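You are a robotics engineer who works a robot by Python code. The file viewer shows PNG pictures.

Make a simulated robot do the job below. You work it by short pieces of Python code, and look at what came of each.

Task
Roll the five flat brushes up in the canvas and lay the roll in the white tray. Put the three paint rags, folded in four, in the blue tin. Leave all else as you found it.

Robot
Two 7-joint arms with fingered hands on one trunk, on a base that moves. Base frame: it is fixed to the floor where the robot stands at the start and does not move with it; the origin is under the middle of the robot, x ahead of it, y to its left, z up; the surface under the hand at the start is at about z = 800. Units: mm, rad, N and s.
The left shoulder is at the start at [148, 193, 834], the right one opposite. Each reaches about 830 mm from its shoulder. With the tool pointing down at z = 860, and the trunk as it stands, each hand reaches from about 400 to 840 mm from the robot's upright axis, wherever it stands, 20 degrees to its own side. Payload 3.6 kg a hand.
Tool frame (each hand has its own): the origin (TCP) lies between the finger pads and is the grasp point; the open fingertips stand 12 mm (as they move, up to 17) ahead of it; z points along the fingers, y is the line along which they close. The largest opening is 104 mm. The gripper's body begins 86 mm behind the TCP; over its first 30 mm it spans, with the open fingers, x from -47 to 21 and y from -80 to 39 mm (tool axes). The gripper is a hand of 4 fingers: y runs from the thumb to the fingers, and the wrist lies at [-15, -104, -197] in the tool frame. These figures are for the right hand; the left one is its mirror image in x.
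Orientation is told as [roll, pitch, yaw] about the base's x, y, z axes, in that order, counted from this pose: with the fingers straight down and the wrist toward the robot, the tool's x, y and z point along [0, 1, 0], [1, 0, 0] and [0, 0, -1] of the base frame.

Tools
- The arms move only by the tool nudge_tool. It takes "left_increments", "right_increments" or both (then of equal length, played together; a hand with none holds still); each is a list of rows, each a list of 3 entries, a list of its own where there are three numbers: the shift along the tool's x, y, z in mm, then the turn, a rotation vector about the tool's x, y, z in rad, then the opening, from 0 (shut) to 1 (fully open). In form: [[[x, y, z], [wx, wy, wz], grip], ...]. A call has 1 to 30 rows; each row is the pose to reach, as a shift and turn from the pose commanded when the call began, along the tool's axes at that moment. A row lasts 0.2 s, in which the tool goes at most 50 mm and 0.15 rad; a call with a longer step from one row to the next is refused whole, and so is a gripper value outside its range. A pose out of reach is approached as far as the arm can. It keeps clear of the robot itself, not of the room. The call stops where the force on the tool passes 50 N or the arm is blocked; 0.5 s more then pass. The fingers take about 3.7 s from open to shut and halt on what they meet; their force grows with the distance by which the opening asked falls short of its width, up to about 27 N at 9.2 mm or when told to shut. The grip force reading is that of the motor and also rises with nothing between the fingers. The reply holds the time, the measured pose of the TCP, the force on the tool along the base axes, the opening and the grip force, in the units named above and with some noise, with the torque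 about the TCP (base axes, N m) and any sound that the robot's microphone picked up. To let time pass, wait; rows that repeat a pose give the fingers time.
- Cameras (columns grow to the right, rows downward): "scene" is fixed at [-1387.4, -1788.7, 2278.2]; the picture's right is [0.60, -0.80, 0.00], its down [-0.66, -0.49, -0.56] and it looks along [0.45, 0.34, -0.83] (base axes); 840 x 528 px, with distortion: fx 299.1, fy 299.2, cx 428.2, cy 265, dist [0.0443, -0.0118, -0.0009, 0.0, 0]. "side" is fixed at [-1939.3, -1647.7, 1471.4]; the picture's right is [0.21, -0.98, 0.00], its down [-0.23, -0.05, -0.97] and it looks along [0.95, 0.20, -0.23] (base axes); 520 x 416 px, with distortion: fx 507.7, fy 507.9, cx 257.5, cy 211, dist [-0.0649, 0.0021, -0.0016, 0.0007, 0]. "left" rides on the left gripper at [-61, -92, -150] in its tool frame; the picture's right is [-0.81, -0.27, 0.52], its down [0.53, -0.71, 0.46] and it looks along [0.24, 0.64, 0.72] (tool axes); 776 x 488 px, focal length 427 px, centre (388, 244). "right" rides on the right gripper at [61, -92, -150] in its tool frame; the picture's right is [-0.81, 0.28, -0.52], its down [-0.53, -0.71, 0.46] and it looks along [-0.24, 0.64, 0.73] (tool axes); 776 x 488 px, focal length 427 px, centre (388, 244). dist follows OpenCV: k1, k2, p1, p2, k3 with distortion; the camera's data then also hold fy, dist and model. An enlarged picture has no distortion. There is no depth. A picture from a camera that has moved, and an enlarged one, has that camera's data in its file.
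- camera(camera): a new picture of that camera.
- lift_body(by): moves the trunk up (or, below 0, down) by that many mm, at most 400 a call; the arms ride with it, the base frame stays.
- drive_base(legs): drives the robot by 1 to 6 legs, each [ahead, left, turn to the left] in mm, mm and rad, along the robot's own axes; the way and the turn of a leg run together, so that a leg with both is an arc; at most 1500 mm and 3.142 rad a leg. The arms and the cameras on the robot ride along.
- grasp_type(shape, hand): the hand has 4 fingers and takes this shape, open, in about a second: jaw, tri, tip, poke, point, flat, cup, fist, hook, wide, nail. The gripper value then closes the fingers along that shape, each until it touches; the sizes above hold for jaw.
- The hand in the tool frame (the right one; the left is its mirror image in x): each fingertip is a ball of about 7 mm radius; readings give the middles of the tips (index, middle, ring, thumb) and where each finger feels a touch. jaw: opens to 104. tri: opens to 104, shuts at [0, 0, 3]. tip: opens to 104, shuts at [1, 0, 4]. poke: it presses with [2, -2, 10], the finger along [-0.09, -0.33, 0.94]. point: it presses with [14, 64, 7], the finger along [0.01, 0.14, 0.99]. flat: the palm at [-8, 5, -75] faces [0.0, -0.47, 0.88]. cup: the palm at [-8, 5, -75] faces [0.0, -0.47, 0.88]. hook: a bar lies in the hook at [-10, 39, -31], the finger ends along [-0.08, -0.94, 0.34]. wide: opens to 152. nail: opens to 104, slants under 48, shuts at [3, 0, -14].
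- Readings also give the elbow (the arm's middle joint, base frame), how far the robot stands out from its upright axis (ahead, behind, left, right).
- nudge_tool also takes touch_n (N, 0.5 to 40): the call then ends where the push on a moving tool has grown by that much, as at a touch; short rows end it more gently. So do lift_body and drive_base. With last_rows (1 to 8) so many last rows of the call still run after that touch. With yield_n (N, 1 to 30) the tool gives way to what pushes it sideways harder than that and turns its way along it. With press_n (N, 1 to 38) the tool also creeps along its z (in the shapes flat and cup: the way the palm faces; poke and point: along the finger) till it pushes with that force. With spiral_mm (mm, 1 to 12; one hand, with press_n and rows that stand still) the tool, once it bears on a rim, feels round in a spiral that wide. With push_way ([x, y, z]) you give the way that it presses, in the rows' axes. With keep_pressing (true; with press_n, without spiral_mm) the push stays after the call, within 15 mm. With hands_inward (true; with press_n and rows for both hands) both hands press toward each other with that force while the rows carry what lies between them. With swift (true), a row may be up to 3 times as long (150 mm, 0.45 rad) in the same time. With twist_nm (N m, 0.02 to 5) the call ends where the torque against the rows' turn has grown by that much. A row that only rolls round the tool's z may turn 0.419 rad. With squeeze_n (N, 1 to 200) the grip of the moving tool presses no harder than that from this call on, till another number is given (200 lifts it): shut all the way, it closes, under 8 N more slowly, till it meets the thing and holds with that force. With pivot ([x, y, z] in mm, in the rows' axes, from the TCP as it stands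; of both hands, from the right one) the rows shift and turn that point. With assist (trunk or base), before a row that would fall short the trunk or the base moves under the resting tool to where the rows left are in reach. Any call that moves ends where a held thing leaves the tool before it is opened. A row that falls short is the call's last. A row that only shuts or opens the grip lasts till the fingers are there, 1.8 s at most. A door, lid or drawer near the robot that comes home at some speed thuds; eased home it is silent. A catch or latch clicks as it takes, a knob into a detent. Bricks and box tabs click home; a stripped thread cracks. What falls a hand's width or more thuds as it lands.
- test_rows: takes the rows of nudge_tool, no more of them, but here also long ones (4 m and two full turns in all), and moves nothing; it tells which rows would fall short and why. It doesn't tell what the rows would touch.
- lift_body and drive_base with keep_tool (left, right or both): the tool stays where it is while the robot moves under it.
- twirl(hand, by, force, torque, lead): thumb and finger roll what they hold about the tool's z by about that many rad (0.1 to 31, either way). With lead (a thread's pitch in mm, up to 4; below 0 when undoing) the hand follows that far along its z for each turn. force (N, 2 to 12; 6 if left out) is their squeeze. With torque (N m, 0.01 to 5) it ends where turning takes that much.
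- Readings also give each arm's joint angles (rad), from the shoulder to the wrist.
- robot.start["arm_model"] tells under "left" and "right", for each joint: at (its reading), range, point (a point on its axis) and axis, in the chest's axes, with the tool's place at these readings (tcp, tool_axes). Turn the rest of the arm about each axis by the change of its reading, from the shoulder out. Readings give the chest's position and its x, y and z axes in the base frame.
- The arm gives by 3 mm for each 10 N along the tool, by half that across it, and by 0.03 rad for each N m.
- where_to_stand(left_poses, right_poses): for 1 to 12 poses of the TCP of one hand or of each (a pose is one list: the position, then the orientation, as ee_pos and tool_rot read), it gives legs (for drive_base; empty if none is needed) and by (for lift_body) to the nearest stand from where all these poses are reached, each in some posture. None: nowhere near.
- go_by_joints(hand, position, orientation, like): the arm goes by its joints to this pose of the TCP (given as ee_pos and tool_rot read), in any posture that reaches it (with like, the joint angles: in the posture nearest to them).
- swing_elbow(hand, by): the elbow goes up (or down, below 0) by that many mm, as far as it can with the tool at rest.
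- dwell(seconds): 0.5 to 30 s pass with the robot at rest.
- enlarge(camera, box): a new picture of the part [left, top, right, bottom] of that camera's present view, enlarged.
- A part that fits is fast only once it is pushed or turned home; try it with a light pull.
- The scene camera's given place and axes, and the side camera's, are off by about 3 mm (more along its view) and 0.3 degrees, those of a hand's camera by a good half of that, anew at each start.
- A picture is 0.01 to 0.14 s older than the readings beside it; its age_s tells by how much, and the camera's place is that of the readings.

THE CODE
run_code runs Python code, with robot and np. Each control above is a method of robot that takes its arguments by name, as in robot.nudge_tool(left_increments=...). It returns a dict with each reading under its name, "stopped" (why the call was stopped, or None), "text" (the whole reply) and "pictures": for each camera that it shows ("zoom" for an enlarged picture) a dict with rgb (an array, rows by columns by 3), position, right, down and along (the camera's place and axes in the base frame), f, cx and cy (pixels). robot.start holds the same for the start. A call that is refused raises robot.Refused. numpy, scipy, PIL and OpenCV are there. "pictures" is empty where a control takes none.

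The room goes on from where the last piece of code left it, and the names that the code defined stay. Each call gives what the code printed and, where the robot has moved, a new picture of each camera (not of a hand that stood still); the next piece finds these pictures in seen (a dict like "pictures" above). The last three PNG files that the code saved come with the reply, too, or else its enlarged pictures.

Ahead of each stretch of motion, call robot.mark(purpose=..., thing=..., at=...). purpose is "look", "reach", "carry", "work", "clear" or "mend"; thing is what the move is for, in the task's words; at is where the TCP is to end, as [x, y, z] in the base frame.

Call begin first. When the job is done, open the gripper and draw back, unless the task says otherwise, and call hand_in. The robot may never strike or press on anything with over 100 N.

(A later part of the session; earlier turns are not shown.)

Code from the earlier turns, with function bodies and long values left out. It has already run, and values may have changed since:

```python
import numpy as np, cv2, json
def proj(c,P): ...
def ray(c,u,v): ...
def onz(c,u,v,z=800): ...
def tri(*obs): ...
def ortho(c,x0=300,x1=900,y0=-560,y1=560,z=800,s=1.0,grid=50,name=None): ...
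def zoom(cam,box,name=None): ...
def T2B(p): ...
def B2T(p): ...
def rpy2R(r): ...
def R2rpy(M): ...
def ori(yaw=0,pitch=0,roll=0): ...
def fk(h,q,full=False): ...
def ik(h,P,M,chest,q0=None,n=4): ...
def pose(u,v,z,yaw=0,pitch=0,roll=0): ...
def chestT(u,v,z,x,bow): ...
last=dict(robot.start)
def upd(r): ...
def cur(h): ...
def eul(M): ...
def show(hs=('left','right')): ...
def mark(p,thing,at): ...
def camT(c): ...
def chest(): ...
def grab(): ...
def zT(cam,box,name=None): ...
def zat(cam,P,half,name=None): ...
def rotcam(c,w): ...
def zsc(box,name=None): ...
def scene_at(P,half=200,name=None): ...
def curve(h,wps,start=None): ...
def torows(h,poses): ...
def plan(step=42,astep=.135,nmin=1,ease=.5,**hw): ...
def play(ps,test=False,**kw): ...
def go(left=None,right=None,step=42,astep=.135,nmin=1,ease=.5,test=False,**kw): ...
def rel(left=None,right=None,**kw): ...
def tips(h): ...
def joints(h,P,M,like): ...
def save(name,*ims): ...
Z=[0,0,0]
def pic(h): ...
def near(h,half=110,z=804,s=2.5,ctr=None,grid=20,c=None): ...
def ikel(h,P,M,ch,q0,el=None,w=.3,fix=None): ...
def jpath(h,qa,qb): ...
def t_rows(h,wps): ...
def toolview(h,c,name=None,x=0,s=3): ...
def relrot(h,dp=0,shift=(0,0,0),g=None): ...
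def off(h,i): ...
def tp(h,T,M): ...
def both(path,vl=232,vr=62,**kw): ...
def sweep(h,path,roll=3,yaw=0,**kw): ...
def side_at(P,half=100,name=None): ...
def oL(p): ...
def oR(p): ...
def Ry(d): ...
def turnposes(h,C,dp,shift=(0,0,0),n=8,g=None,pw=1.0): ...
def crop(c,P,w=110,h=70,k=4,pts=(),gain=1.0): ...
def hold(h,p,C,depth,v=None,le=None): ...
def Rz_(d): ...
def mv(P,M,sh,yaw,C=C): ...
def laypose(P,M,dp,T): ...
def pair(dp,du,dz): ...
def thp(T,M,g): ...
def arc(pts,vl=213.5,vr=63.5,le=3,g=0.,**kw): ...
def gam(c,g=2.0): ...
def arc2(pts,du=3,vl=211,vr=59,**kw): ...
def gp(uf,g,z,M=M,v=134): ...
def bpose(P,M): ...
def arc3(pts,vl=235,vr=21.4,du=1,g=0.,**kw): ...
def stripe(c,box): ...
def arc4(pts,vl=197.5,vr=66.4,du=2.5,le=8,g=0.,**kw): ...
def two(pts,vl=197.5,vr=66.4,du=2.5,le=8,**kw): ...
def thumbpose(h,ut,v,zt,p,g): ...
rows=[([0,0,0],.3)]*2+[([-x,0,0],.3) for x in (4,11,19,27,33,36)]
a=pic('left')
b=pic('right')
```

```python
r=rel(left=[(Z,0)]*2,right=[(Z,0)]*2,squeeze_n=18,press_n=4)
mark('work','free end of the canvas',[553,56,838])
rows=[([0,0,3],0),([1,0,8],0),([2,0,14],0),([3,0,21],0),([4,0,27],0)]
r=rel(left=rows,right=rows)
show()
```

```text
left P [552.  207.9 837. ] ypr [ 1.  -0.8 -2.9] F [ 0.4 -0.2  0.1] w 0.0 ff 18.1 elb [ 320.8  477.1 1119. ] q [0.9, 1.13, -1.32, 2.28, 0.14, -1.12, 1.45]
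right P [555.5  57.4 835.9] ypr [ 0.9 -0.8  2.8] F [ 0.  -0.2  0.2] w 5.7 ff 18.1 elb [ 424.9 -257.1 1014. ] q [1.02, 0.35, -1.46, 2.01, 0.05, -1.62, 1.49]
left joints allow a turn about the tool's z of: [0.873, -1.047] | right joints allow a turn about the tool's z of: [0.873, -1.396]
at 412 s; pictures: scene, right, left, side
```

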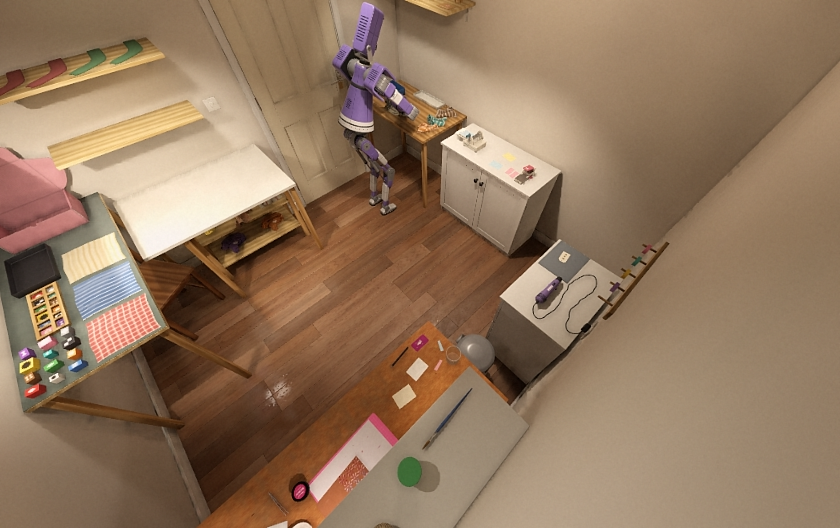

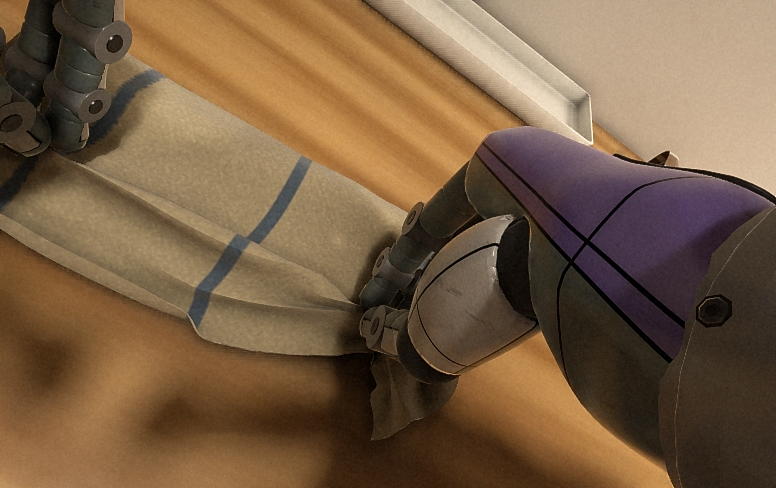

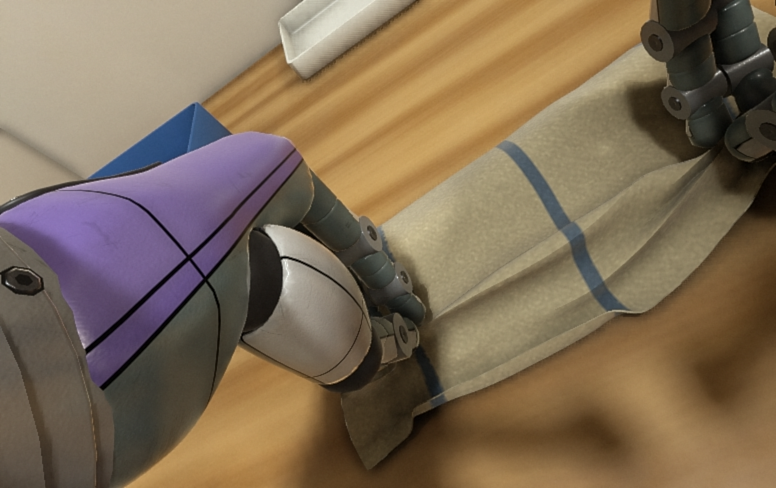

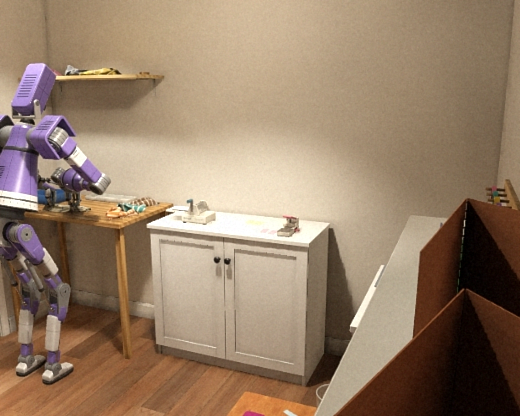

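```python
def arc5(pts,vl=208,vr=57.4,du=2,**kw):
    return go([(np.array([p[0]-du,vl,p[1]],float),ori(1,p[2],-3),0.) for p in pts],[(np.array([p[0]+du,vr,p[1]],float),ori(1,p[2],3),0.) for p in pts],**kw)
mark('work','canvas round the brushes',[680,57,915])
arc5([(572,875,-2),(610,908,-3),(650,921,-4),(680,915,-4)],step=18)
show()
a=pic('left'); b=pic('right')
save('o.png',ortho(gam(a,1.4),540,720,-20,290,z=812,s=2.3,grid=20),ortho(gam(b,1.4),540,720,-20,290,z=812,s=2.3,grid=20))
sd=side_at(np.array([620,100,842.]),130,'sd.png')
```

```text
left P [678.2 208.3 914.8] ypr [ 1.  -3.9 -3.1] F [ 0.1 -0.2 -0.3] w 0.0 ff 17.7 elb [ 380.4  456.5 1132. ] q [1.19, 1.01, -1.2, 2.06, 0.5, -1.13, 1.18]
right P [681.3  57.  914.7] ypr [ 0.9 -3.8  3. ] F [ 0.1 -0.7  0. ] w 5.7 ff 17.0 elb [ 479.4 -244.1 1067. ] q [1.25, 0.3, -1.28, 1.8, 0.28, -1.52, 1.3]
left joints allow a turn about the tool's z of: [3.665, -2.094] | right joints allow a turn about the tool's z of: [2.094, -2.967]
at 415 s; pictures: scene, right, left, side, o.png, sd.png
```

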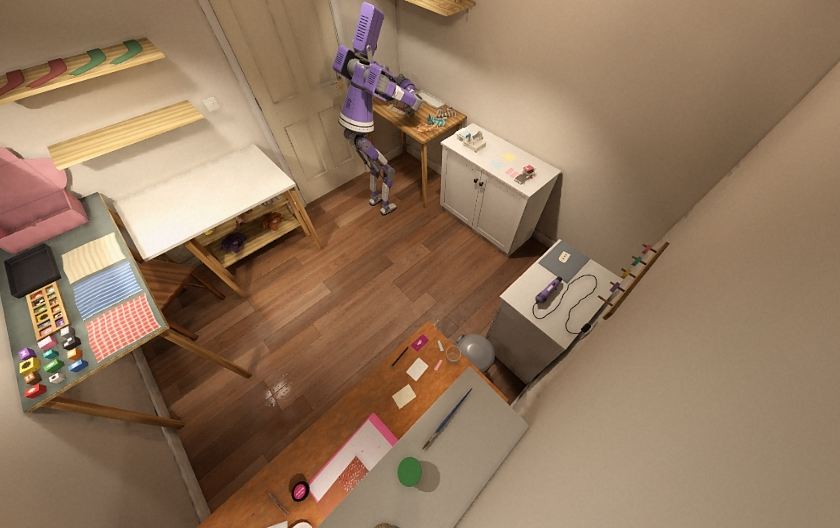

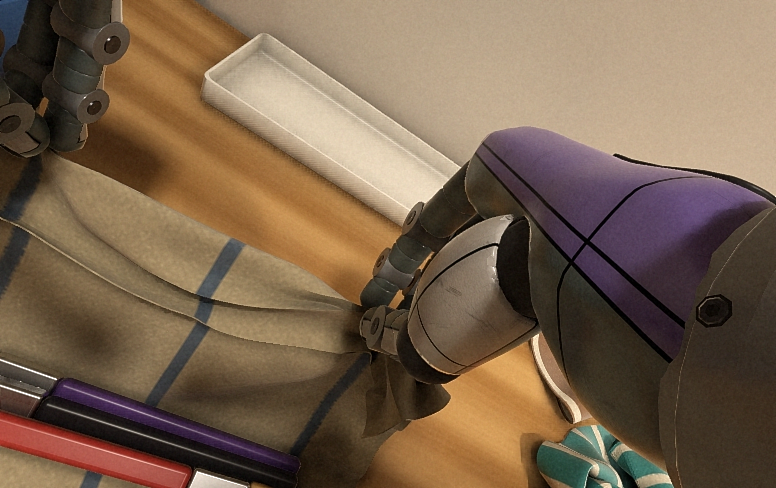

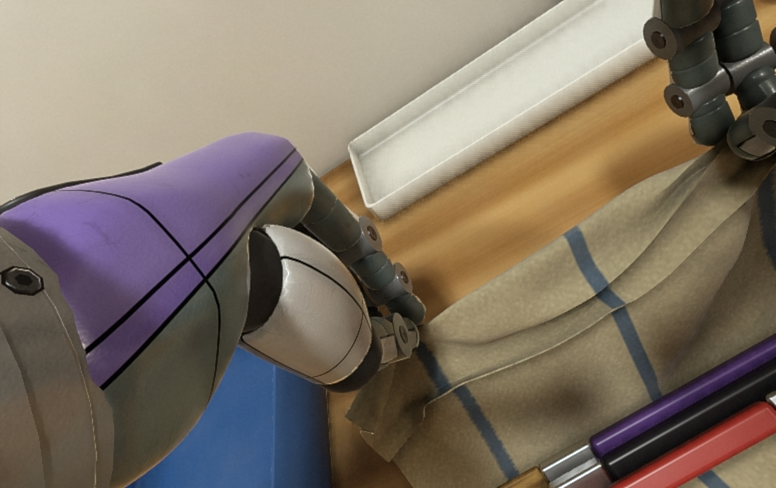

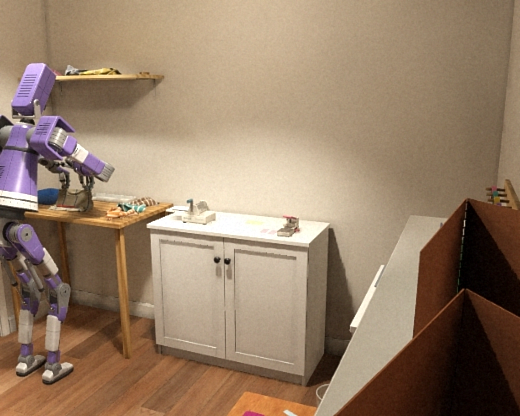

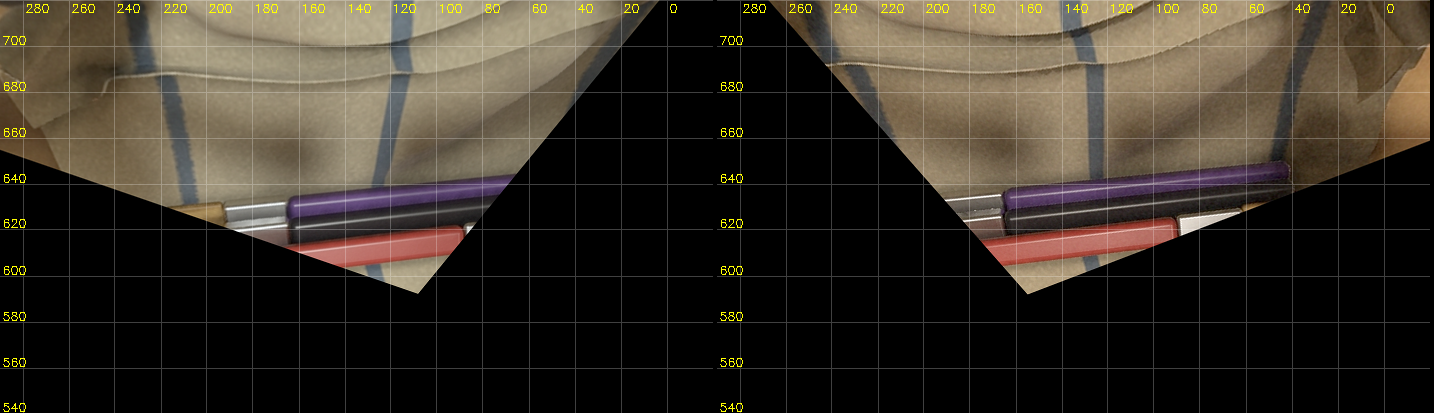

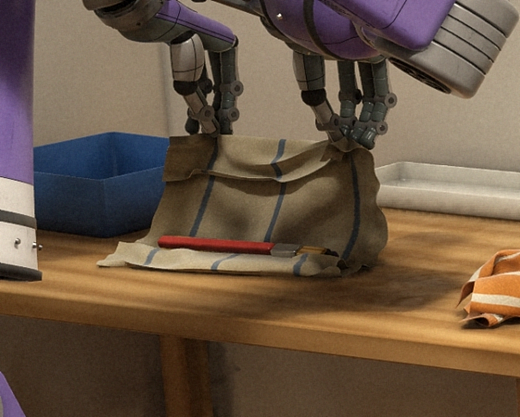

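```python
mark('mend','canvas round the brushes',[772,57,815])
arc5([(715,900,-3),(750,865,-2),(766,832,0),(770,815,0)],step=20)
mark('clear','far edge of the canvas',[775,57,840])
rows=[([2,0,.5],.12),([4,0,1],.24),([5,0,4],.32),([5,0,16],.36)]
rel(left=rows,right=rows)
mark('reach','near flap of the canvas',[590,20,856])
go([(np.array([720,222,860.]),ori(4,0,-3),.36),(np.array([585,246,856.]),ori(10,0,-3),.36)],
   [(np.array([720,45,860.]),ori(-4,0,3),.36),(np.array([595,20,856.]),ori(-10,0,3),.36)],step=34)
show()
a=pic('left'); b=pic('right')
save('o.png',ortho(a,520,810,-20,290,z=810,s=2.3,grid=20),ortho(b,520,810,-20,290,z=810,s=2.3,grid=20))
```

```text
left P [584.9 246.7 857.1] ypr [ 9.8  0.3 -2.9] F [ 0.2 -0.4  0.1] w 36.3 ff 0.1 elb [ 321.7  483.4 1134. ] q [0.94, 1.17, -1.23, 2.22, 0.3, -1.15, 1.46]
right P [595.2  19.4 856.3] ypr [-9.9 -0.3  2.9] F [ 0.5 -0.1 -0.2] w 38.2 ff 0.0 elb [ 432.3 -270.  1026. ] q [1.05, 0.39, -1.35, 2.0, 0.13, -1.69, 1.54]
left joints allow a turn about the tool's z of: [0.698, -1.745] | right joints allow a turn about the tool's z of: [0.524, -4.538]
at 421 s; pictures: scene, right, left, side, o.png
```

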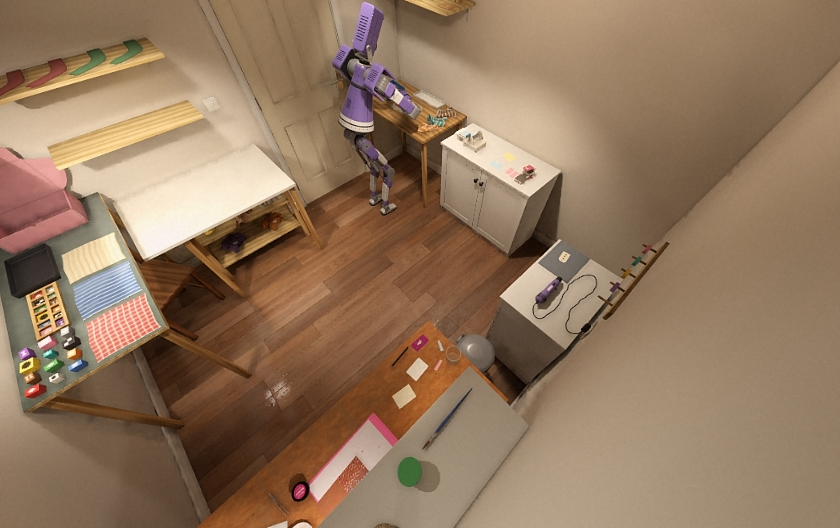

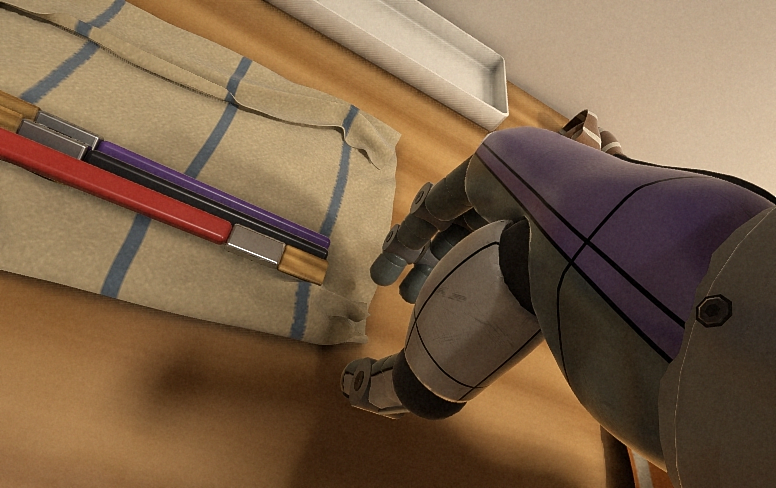

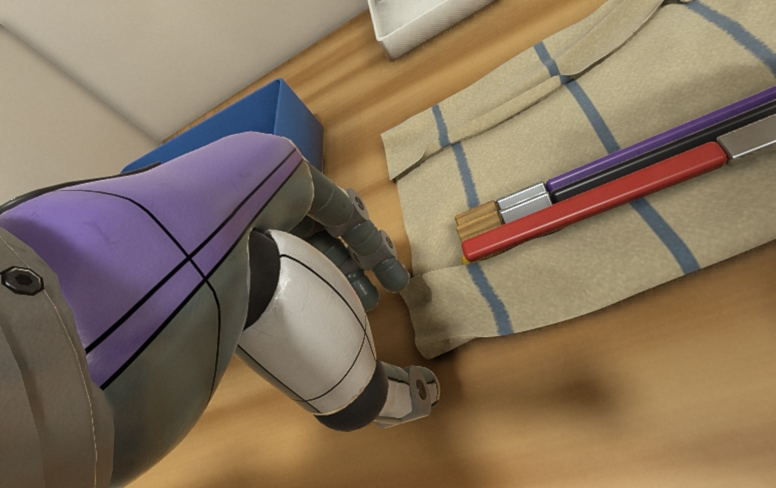

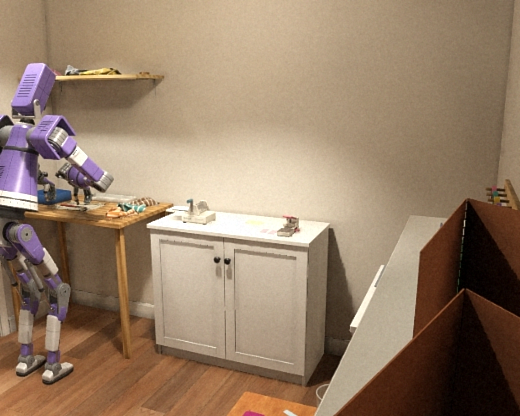

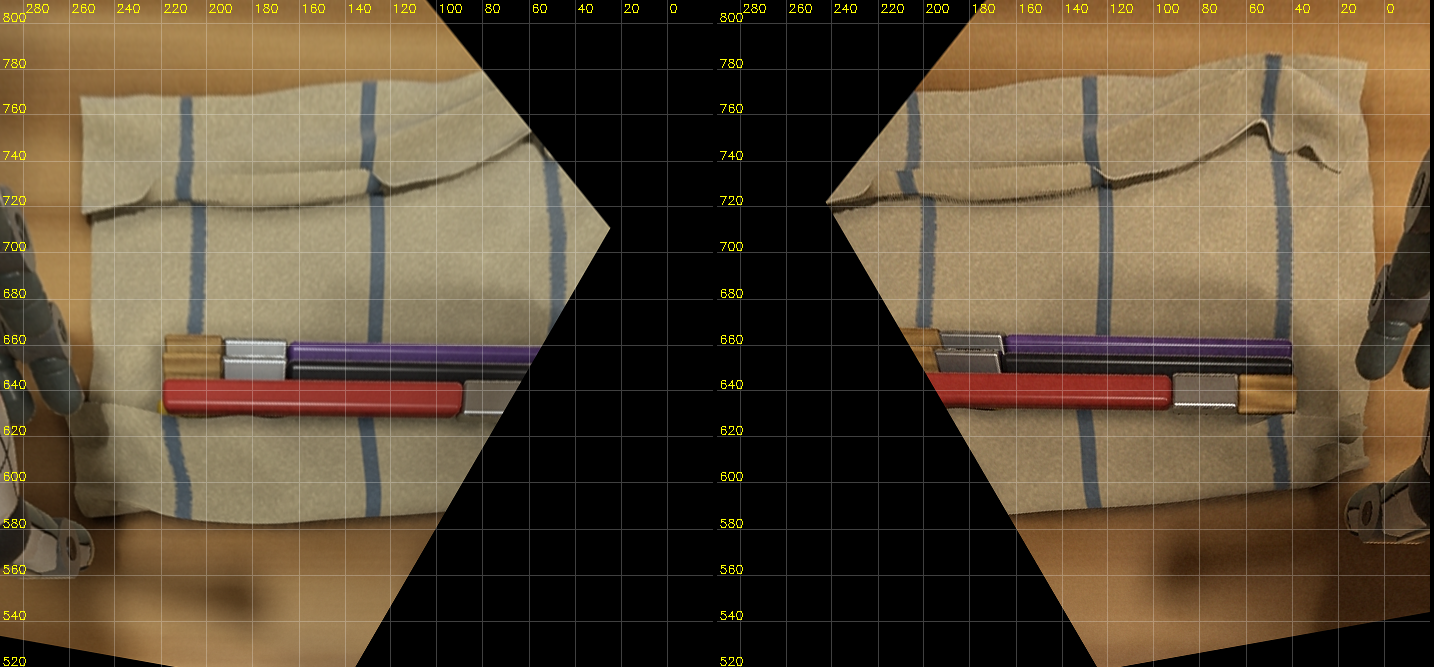

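```python
zl=zat('left',np.array([612,238,808.]),50,'zl.png'); zr=zat('right',np.array([618,25,808.]),45,'zr.png')
save('o.png',ortho(zl,570,665,190,280,z=808,s=6,grid=10),ortho(zr,570,665,-15,75,z=808,s=6,grid=10))
```

```text
at 421 s; pictures: zl.png, zr.png, o.png
```

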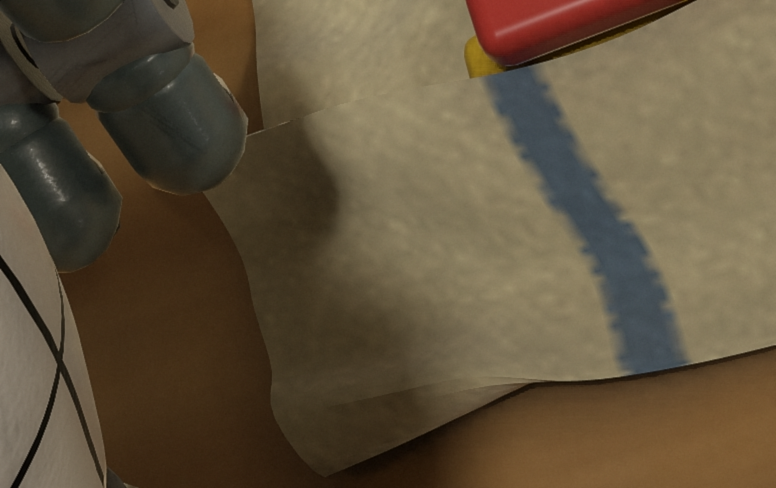

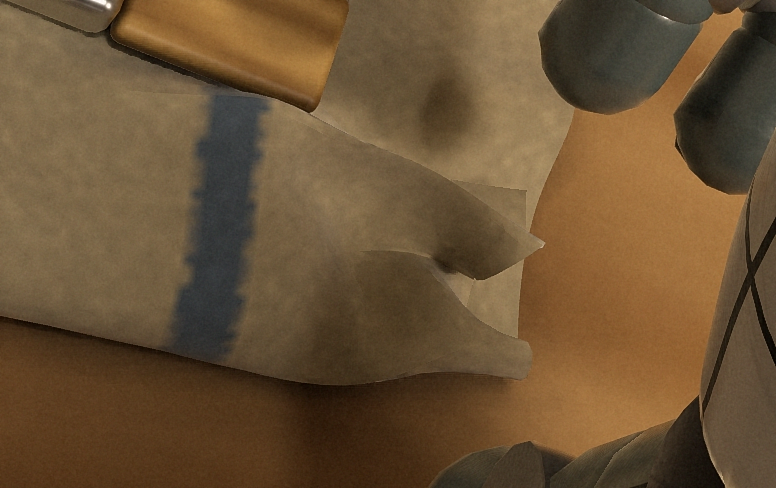

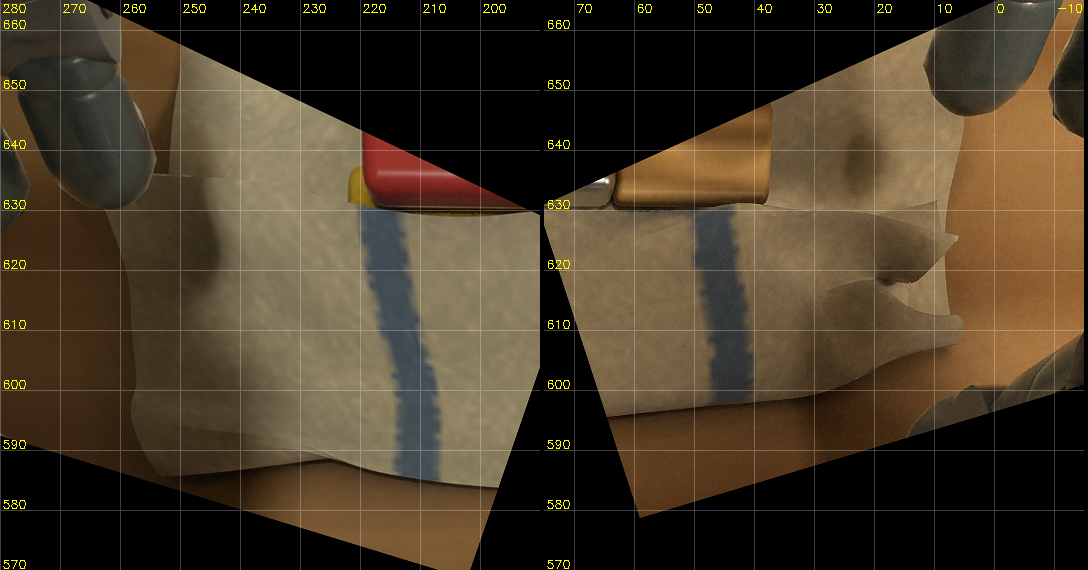

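```python
ML_=ori(10,-1,-3); MR_=ori(-10,-1,3)
mark('reach','near flap of the canvas',[625,22,814])
go([(np.array([620,241,838.]),ML_,.28),(np.array([624,241,813.8]),ML_,.28)],[(np.array([622,21,838.]),MR_,.23),(np.array([625,21.5,813.8]),MR_,.23)],step=14)
print(B2T(last['left_force']),B2T(last['right_force']))
r=rel(left=[(Z,0)]*2,right=[(Z,0)]*2,squeeze_n=18)
mark('work','near flap of the canvas',cur('right')[0]+[-8,0,26])
rows=[([-2,0,3],0),([-6,0,8],0),([-9,0,14],0),([-10,0,21],0),([-9,0,27],0)]
r=rel(left=rows,right=rows)
show()
```

```text
[ 0.3 -0.2 -0.2] [ 0.8 -0.3  0.2]
left P [615.4 241.1 840.7] ypr [10.2 -0.9 -3. ] F [ 0.5 -0.3  0.4] w 0.0 ff 17.4 elb [ 338.5  469.2 1117. ] q [0.97, 1.08, -1.24, 2.1, 0.28, -1.12, 1.44]
right P [615.8  22.1 841.2] ypr [-10.4  -0.8   2.9] F [ 0.2 -0.2 -0.2] w 0.0 ff 18.0 elb [ 434.2 -263.5 1026. ] q [1.05, 0.37, -1.35, 1.89, 0.12, -1.62, 1.54]
left joints allow a turn about the tool's z of: [0.698, -1.92] | right joints allow a turn about the tool's z of: [0.698, -1.396]
at 427 s; pictures: scene, right, left, side
```

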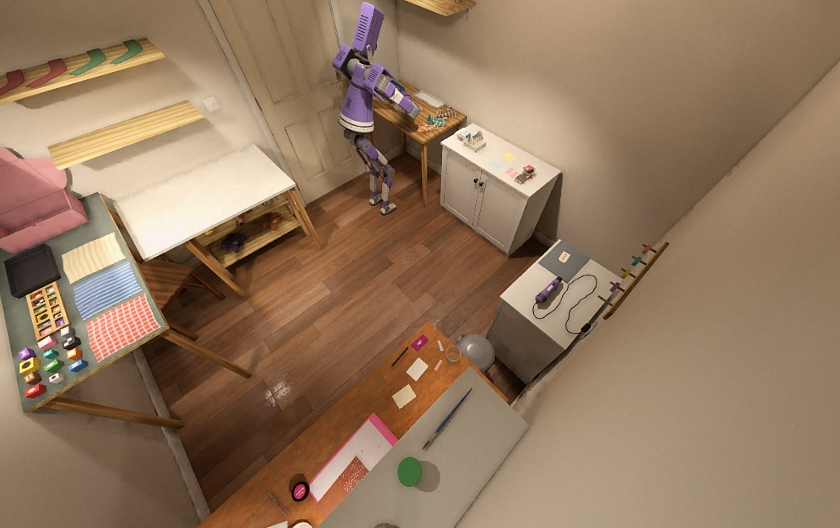

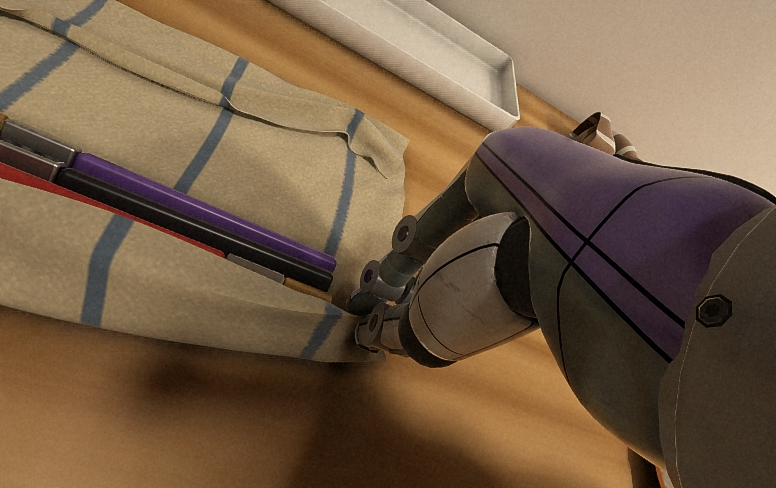

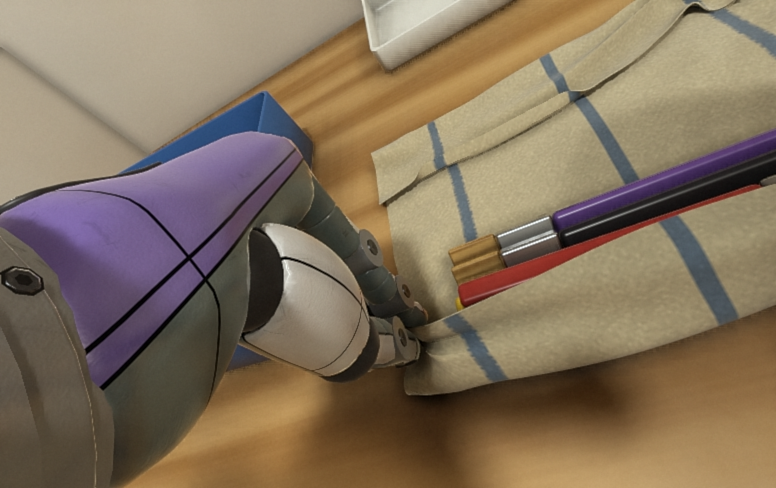

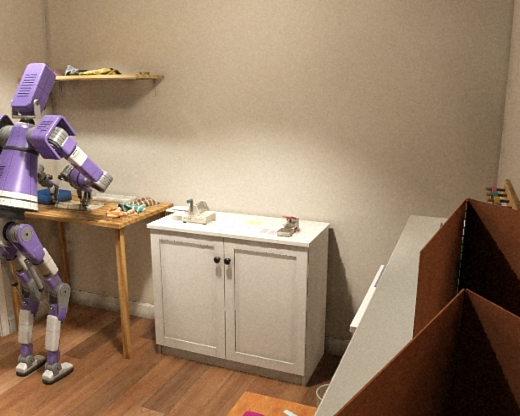

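```python
wl=[(np.array([624,241.5,858.]),ori(10,2,-3),0.),(np.array([646,241.5,853.]),ori(10,6,-3),0.),(np.array([664,241.5,838.]),ori(10,10,-3),0.),(np.array([671,241.5,821.]),ori(10,13,-3),0.)]
wr=[(np.array([625,21,856.]),ori(-10,2,3),0.),(np.array([647,21,852.]),ori(-10,6,3),0.),(np.array([665,21,838.]),ori(-10,10,3),0.),(np.array([672,21,821.]),ori(-10,13,3),0.)]
mark('work','near flap over the brushes',wr[-1][0])
go(wl,wr,step=10)
show()
a=pic('left'); b=pic('right')
save('o.png',ortho(a,580,810,-20,290,z=812,s=2.3,grid=20),ortho(b,580,810,-20,290,z=812,s=2.3,grid=20))
sd=side_at(np.array([660,100,822.]),130,'sd.png')
```

```text
left P [671.2 240.9 820.7] ypr [ 9.7 12.7 -3.2] F [ 0.4 -0.8  0.2] w 0.0 ff 17.7 elb [ 393.4  435.5 1109. ] q [1.16, 0.91, -1.24, 1.72, 0.72, -1.09, 1.1]
right P [671.8  20.7 820.8] ypr [-9.7 13.1  3.1] F [-0.3 -0.5  0.4] w 0.0 ff 17.8 elb [ 458.5 -240.8 1040. ] q [1.13, 0.29, -1.2, 1.54, 0.44, -1.45, 1.29]
left joints allow a turn about the tool's z of: [1.92, -2.094] | right joints allow a turn about the tool's z of: [1.396, -2.094]
at 431 s; pictures: scene, right, left, side, o.png, sd.png
```

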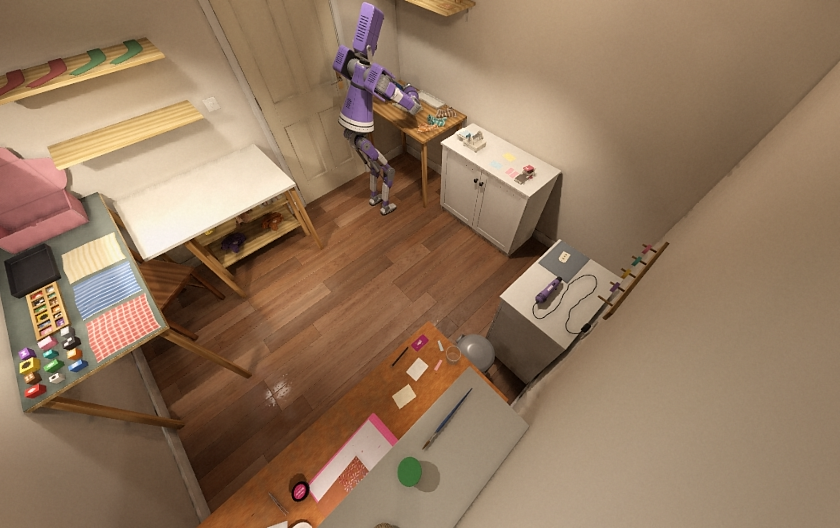

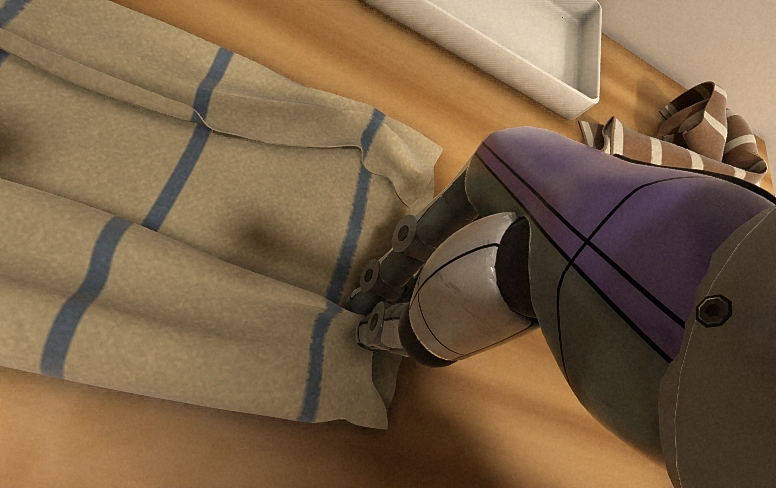

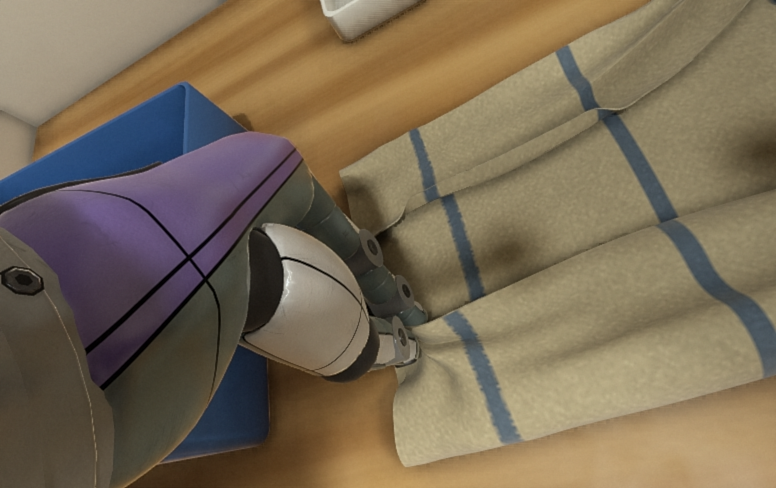

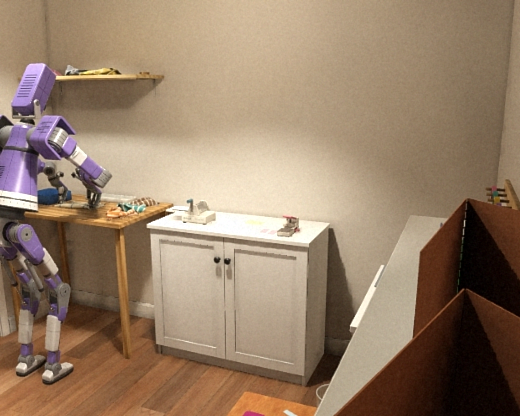

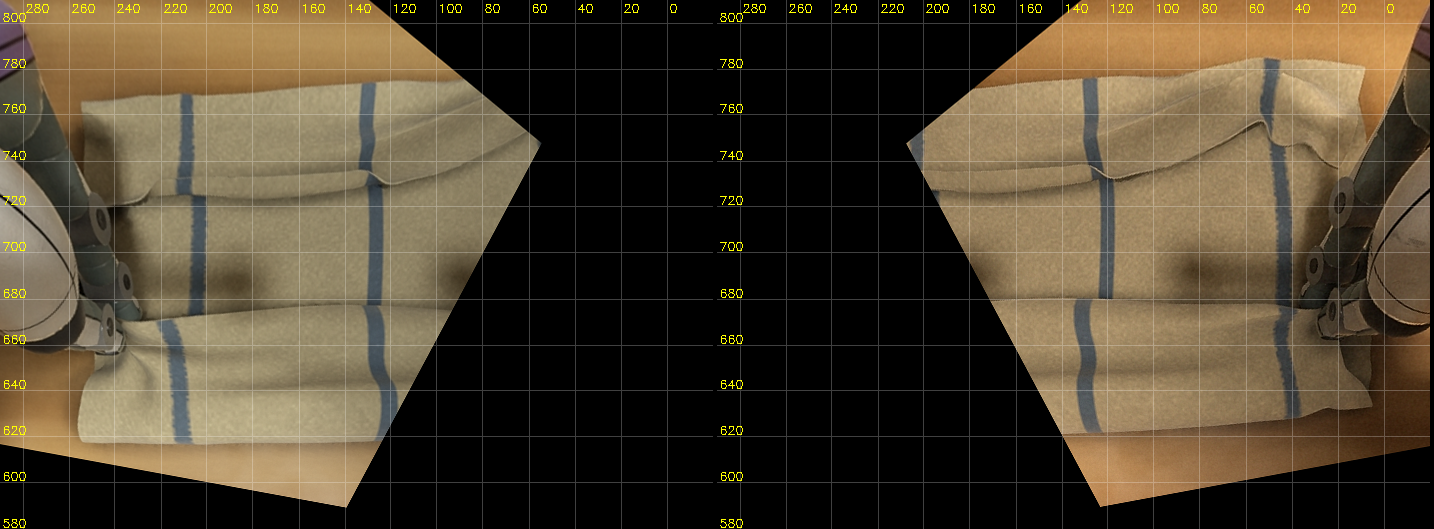

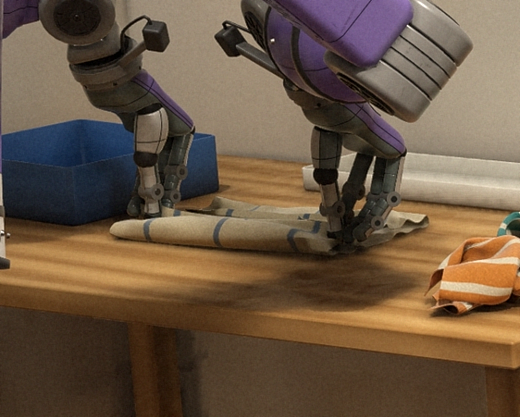

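```python
mark('clear','near flap',cur('right')[0]+[0,0,25])
rows=[([0,0,-3],0),([0,0,-6],0),([1,0,-6],.1),([2,0,-5],.2),([3,0,-2],.27),([4,0,10],.28)]
rel(left=rows,right=rows)
ML_=ori(0,-1,-3); MR_=ori(0,-1,3)
mark('reach','far edge of the canvas',[759,57,814])
go([(np.array([695,230,848.]),ori(5,6,-3),.28),(np.array([733,210,840.]),ML_,.28),(np.array([735,209,813.8]),ML_,.28)],
   [(np.array([705,34,848.]),ori(-5,6,3),.26),(np.array([756,56,840.]),MR_,.24),(np.array([759,57,813.8]),MR_,.24)],step=20)
print(B2T(last['left_force']),B2T(last['right_force']))
r=rel(left=[(Z,0)]*2,right=[(Z,0)]*2,squeeze_n=18)
mark('work','far edge of the canvas',[768,57,842])
rows=lambda k:[([0,0,3],0),([2*k,0,9],0),([5*k,0,17],0),([9*k,0,24],0),([12*k,0,29],0)]
r=rel(left=rows(2),right=rows(.8))
show()
sd=side_at(np.array([700,100,822.]),130,'sd.png')
```

```text
[ 0.6 -0.5  0.4] [ 0.4 -0.3  0.2]
left P [759.  210.1 842.3] ypr [ 0.1 -0.6 -2.8] F [ 0.4 -0.4  0.2] w 0.0 ff 17.7 elb [ 426.6  403.9 1102. ] q [1.23, 0.77, -1.24, 1.54, 0.59, -0.91, 0.97]
right P [769.2  57.6 843.3] ypr [-0.  -1.   2.9] F [ 0.3 -0.1 -0.4] w 0.0 ff 2.7 elb [ 487.1 -197.  1066. ] q [1.26, 0.15, -1.24, 1.24, 0.33, -1.16, 1.15]
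left joints allow a turn about the tool's z of: [0.524, -0.698] | right joints allow a turn about the tool's z of: [1.047, -1.571]
at 440 s; pictures: scene, right, left, side, sd.png
```

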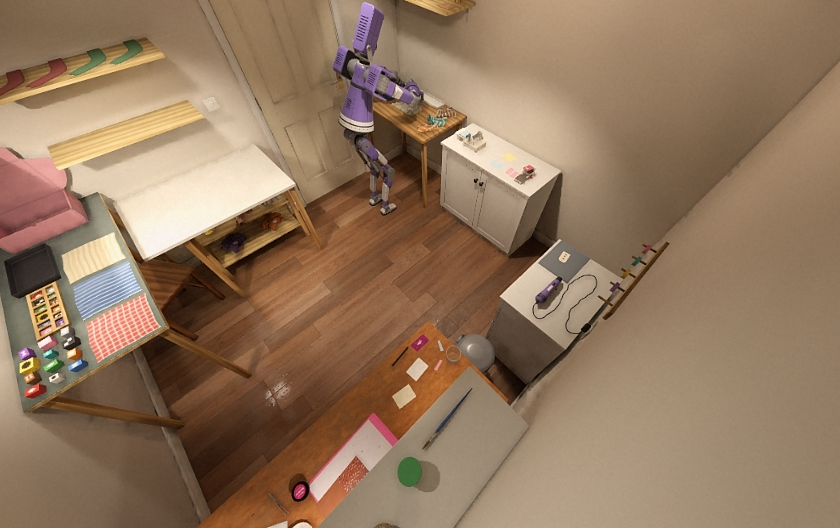

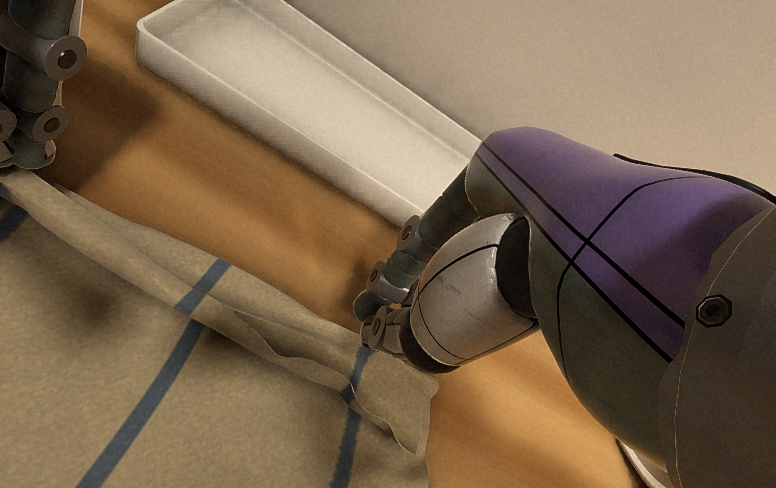

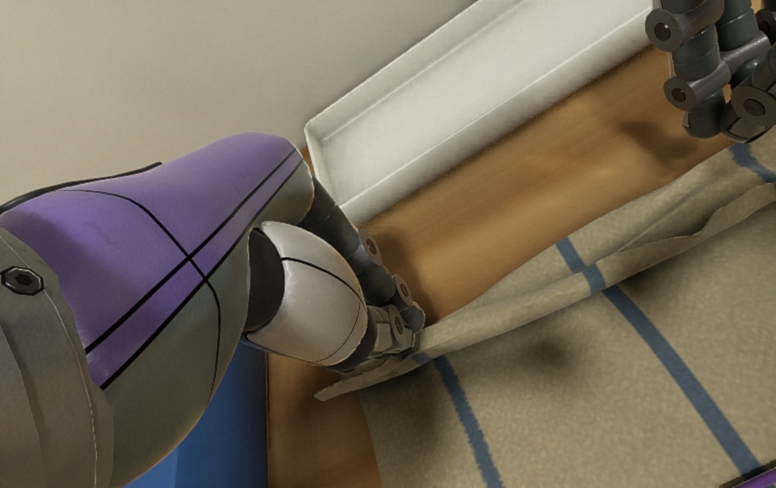

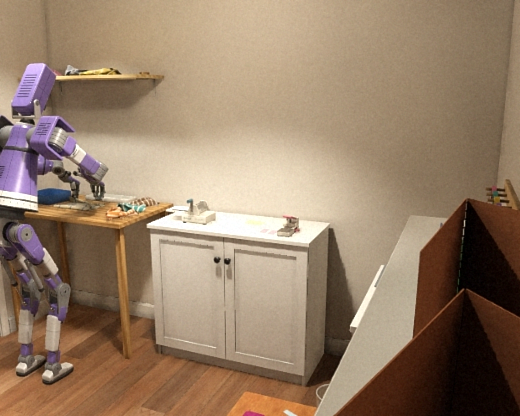

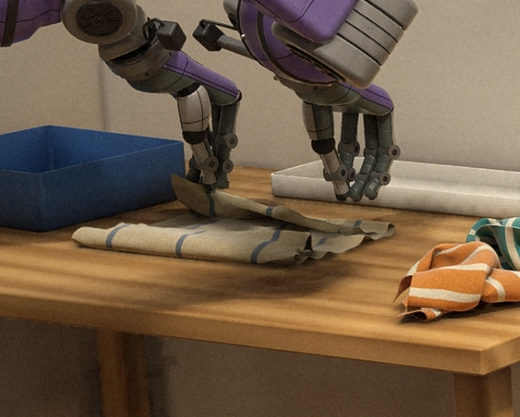

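```python
a=pic('left'); b=pic('right')
save('o.png',ortho(a,630,820,-20,290,z=810,s=2.3,grid=20),ortho(b,630,820,-20,290,z=810,s=2.3,grid=20))
sc=scene_at(np.array([680,130,812.]),130,'sc.png')
```

```text
at 440 s; pictures: o.png, sc.png
```

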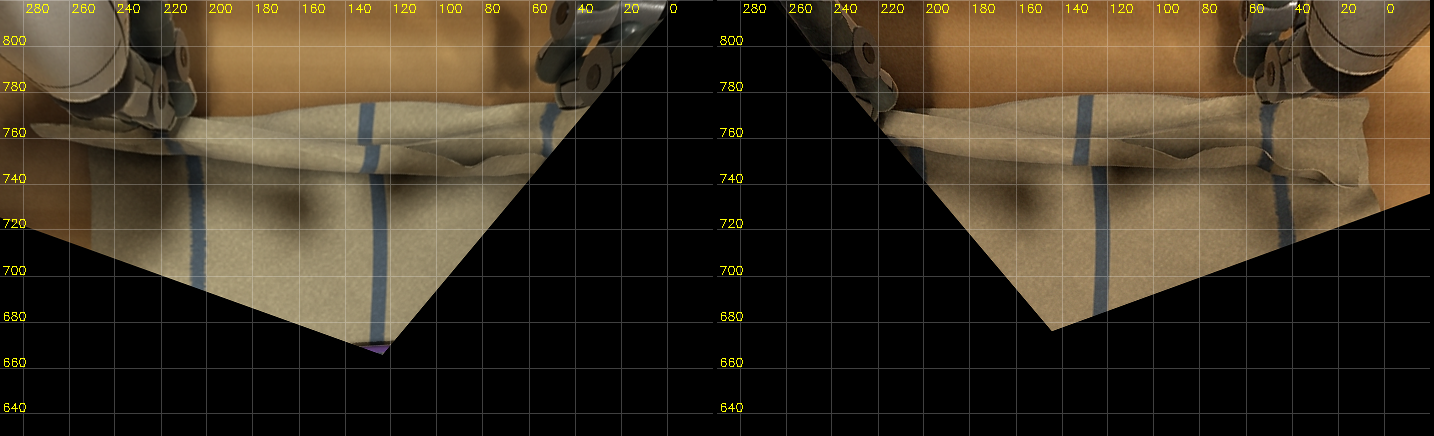

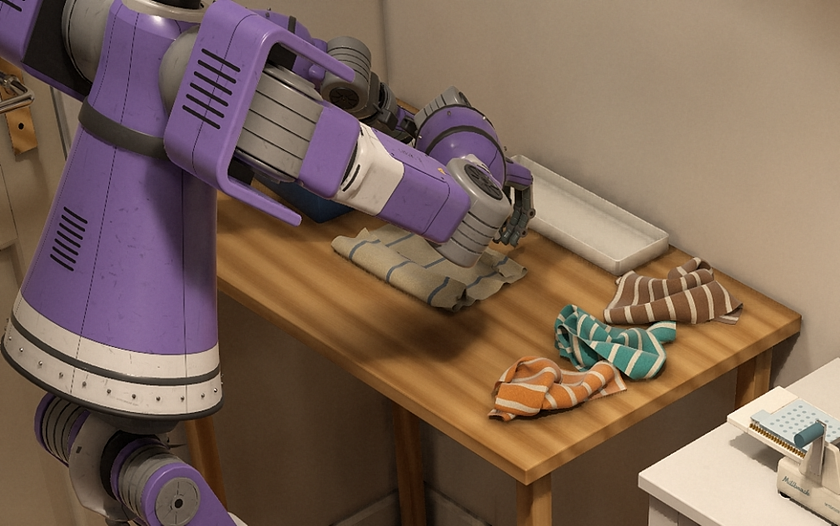

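```python
MR_=ori(0,0,3)
mark('mend','far edge of the canvas',[751,58,813])
go(right=[(np.array([754,58,834.]),MR_,.27),(np.array([751,58,813.]),MR_,.27)],step=12)
print(B2T(last['right_force']))
r=rel(right=[(Z,0)]*2,squeeze_n=18)
print(last['right_finger_force'])
mark('work','far edge of the canvas',[765,58,842])
r=rel(right=[([0,0,3],0),([2,0,9],0),([6,0,17],0),([10,0,24],0),([14,0,29],0)])
show()
```

```text
[ 0.1 -0.1  1. ]
18.4
left P [758.8 210.1 842.2] ypr [ 0.1 -0.7 -2.8] F [ 0.2 -0.5 -0.1] w 0.0 ff 17.8 elb [ 426.6  403.9 1102. ] q [1.23, 0.77, -1.25, 1.54, 0.59, -0.91, 0.97]
right P [764.5  58.3 841.7] ypr [-0.   0.   3.3] F [ 0.2 -0.1 -0.3] w 0.0 ff 18.2 elb [ 486.2 -197.1 1066. ] q [1.25, 0.15, -1.24, 1.25, 0.34, -1.17, 1.14]
right joints allow a turn about the tool's z of: [1.047, -1.571]
at 446 s; pictures: scene, right, side
```

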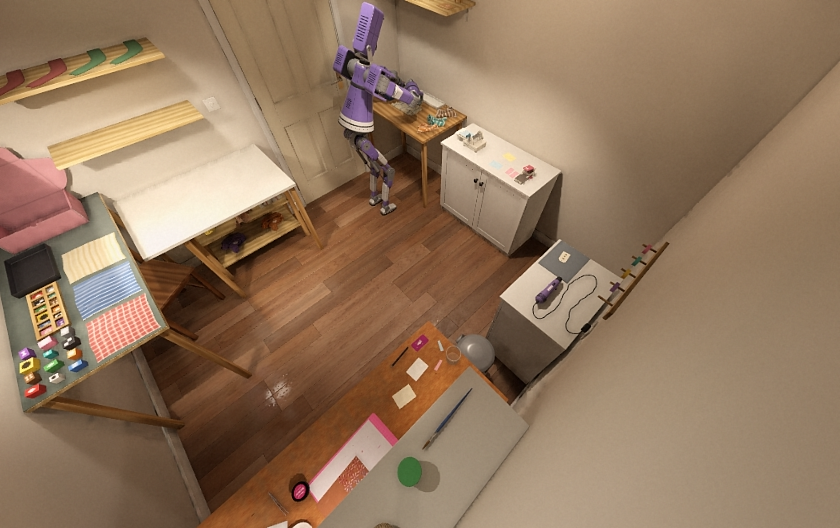

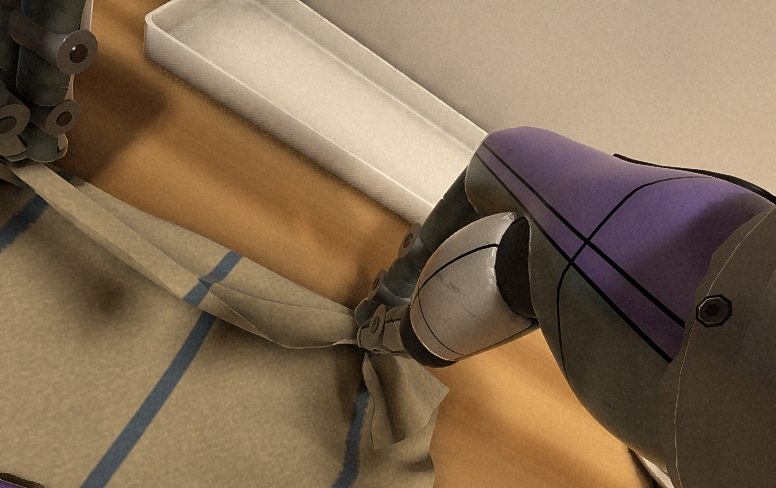

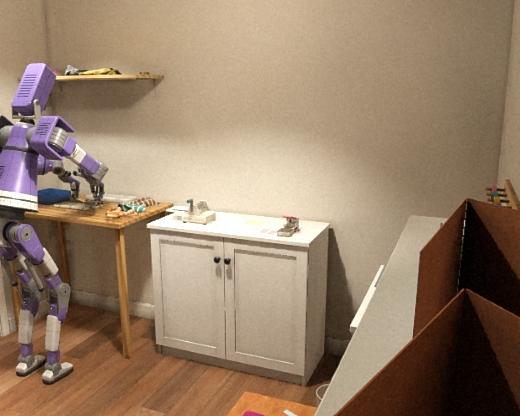

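```python
def arc6(pts,vl=210,vr=58.3,du=2.5,**kw):
    return go([(np.array([p[0]-du,vl,p[1]],float),ori(0,p[2],-3),0.) for p in pts],[(np.array([p[0]+du,vr,p[1]],float),ori(0,p[2],3),0.) for p in pts],**kw)
mark('work','canvas round the brushes',[702,58,905])
arc6([(742,876,-2),(700,904,-5)],step=16)
show()
a=pic('left'); b=pic('right')
save('o.png',ortho(gam(a,1.3),590,780,-20,290,z=812,s=2.3,grid=20),ortho(gam(b,1.3),590,780,-20,290,z=812,s=2.3,grid=20))
sd=side_at(np.array([690,100,842.]),130,'sd.png')
```

```text
left P [697.7 209.5 903.7] ypr [ 0.2 -4.9 -3.2] F [ 0.3 -0.   0.1] w 0.0 ff 17.6 elb [ 385.8  449.3 1127. ] q [1.19, 0.97, -1.21, 1.97, 0.48, -1.06, 1.15]
right P [702.6  57.4 903.5] ypr [ 0.1 -5.   2.6] F [0.4 0.2 0.1] w 0.0 ff 18.1 elb [ 478.  -236.2 1063. ] q [1.23, 0.28, -1.27, 1.71, 0.24, -1.46, 1.28]
left joints allow a turn about the tool's z of: [3.665, -2.094] | right joints allow a turn about the tool's z of: [1.047, -2.618]
at 448 s; pictures: scene, right, left, side, o.png, sd.png
```

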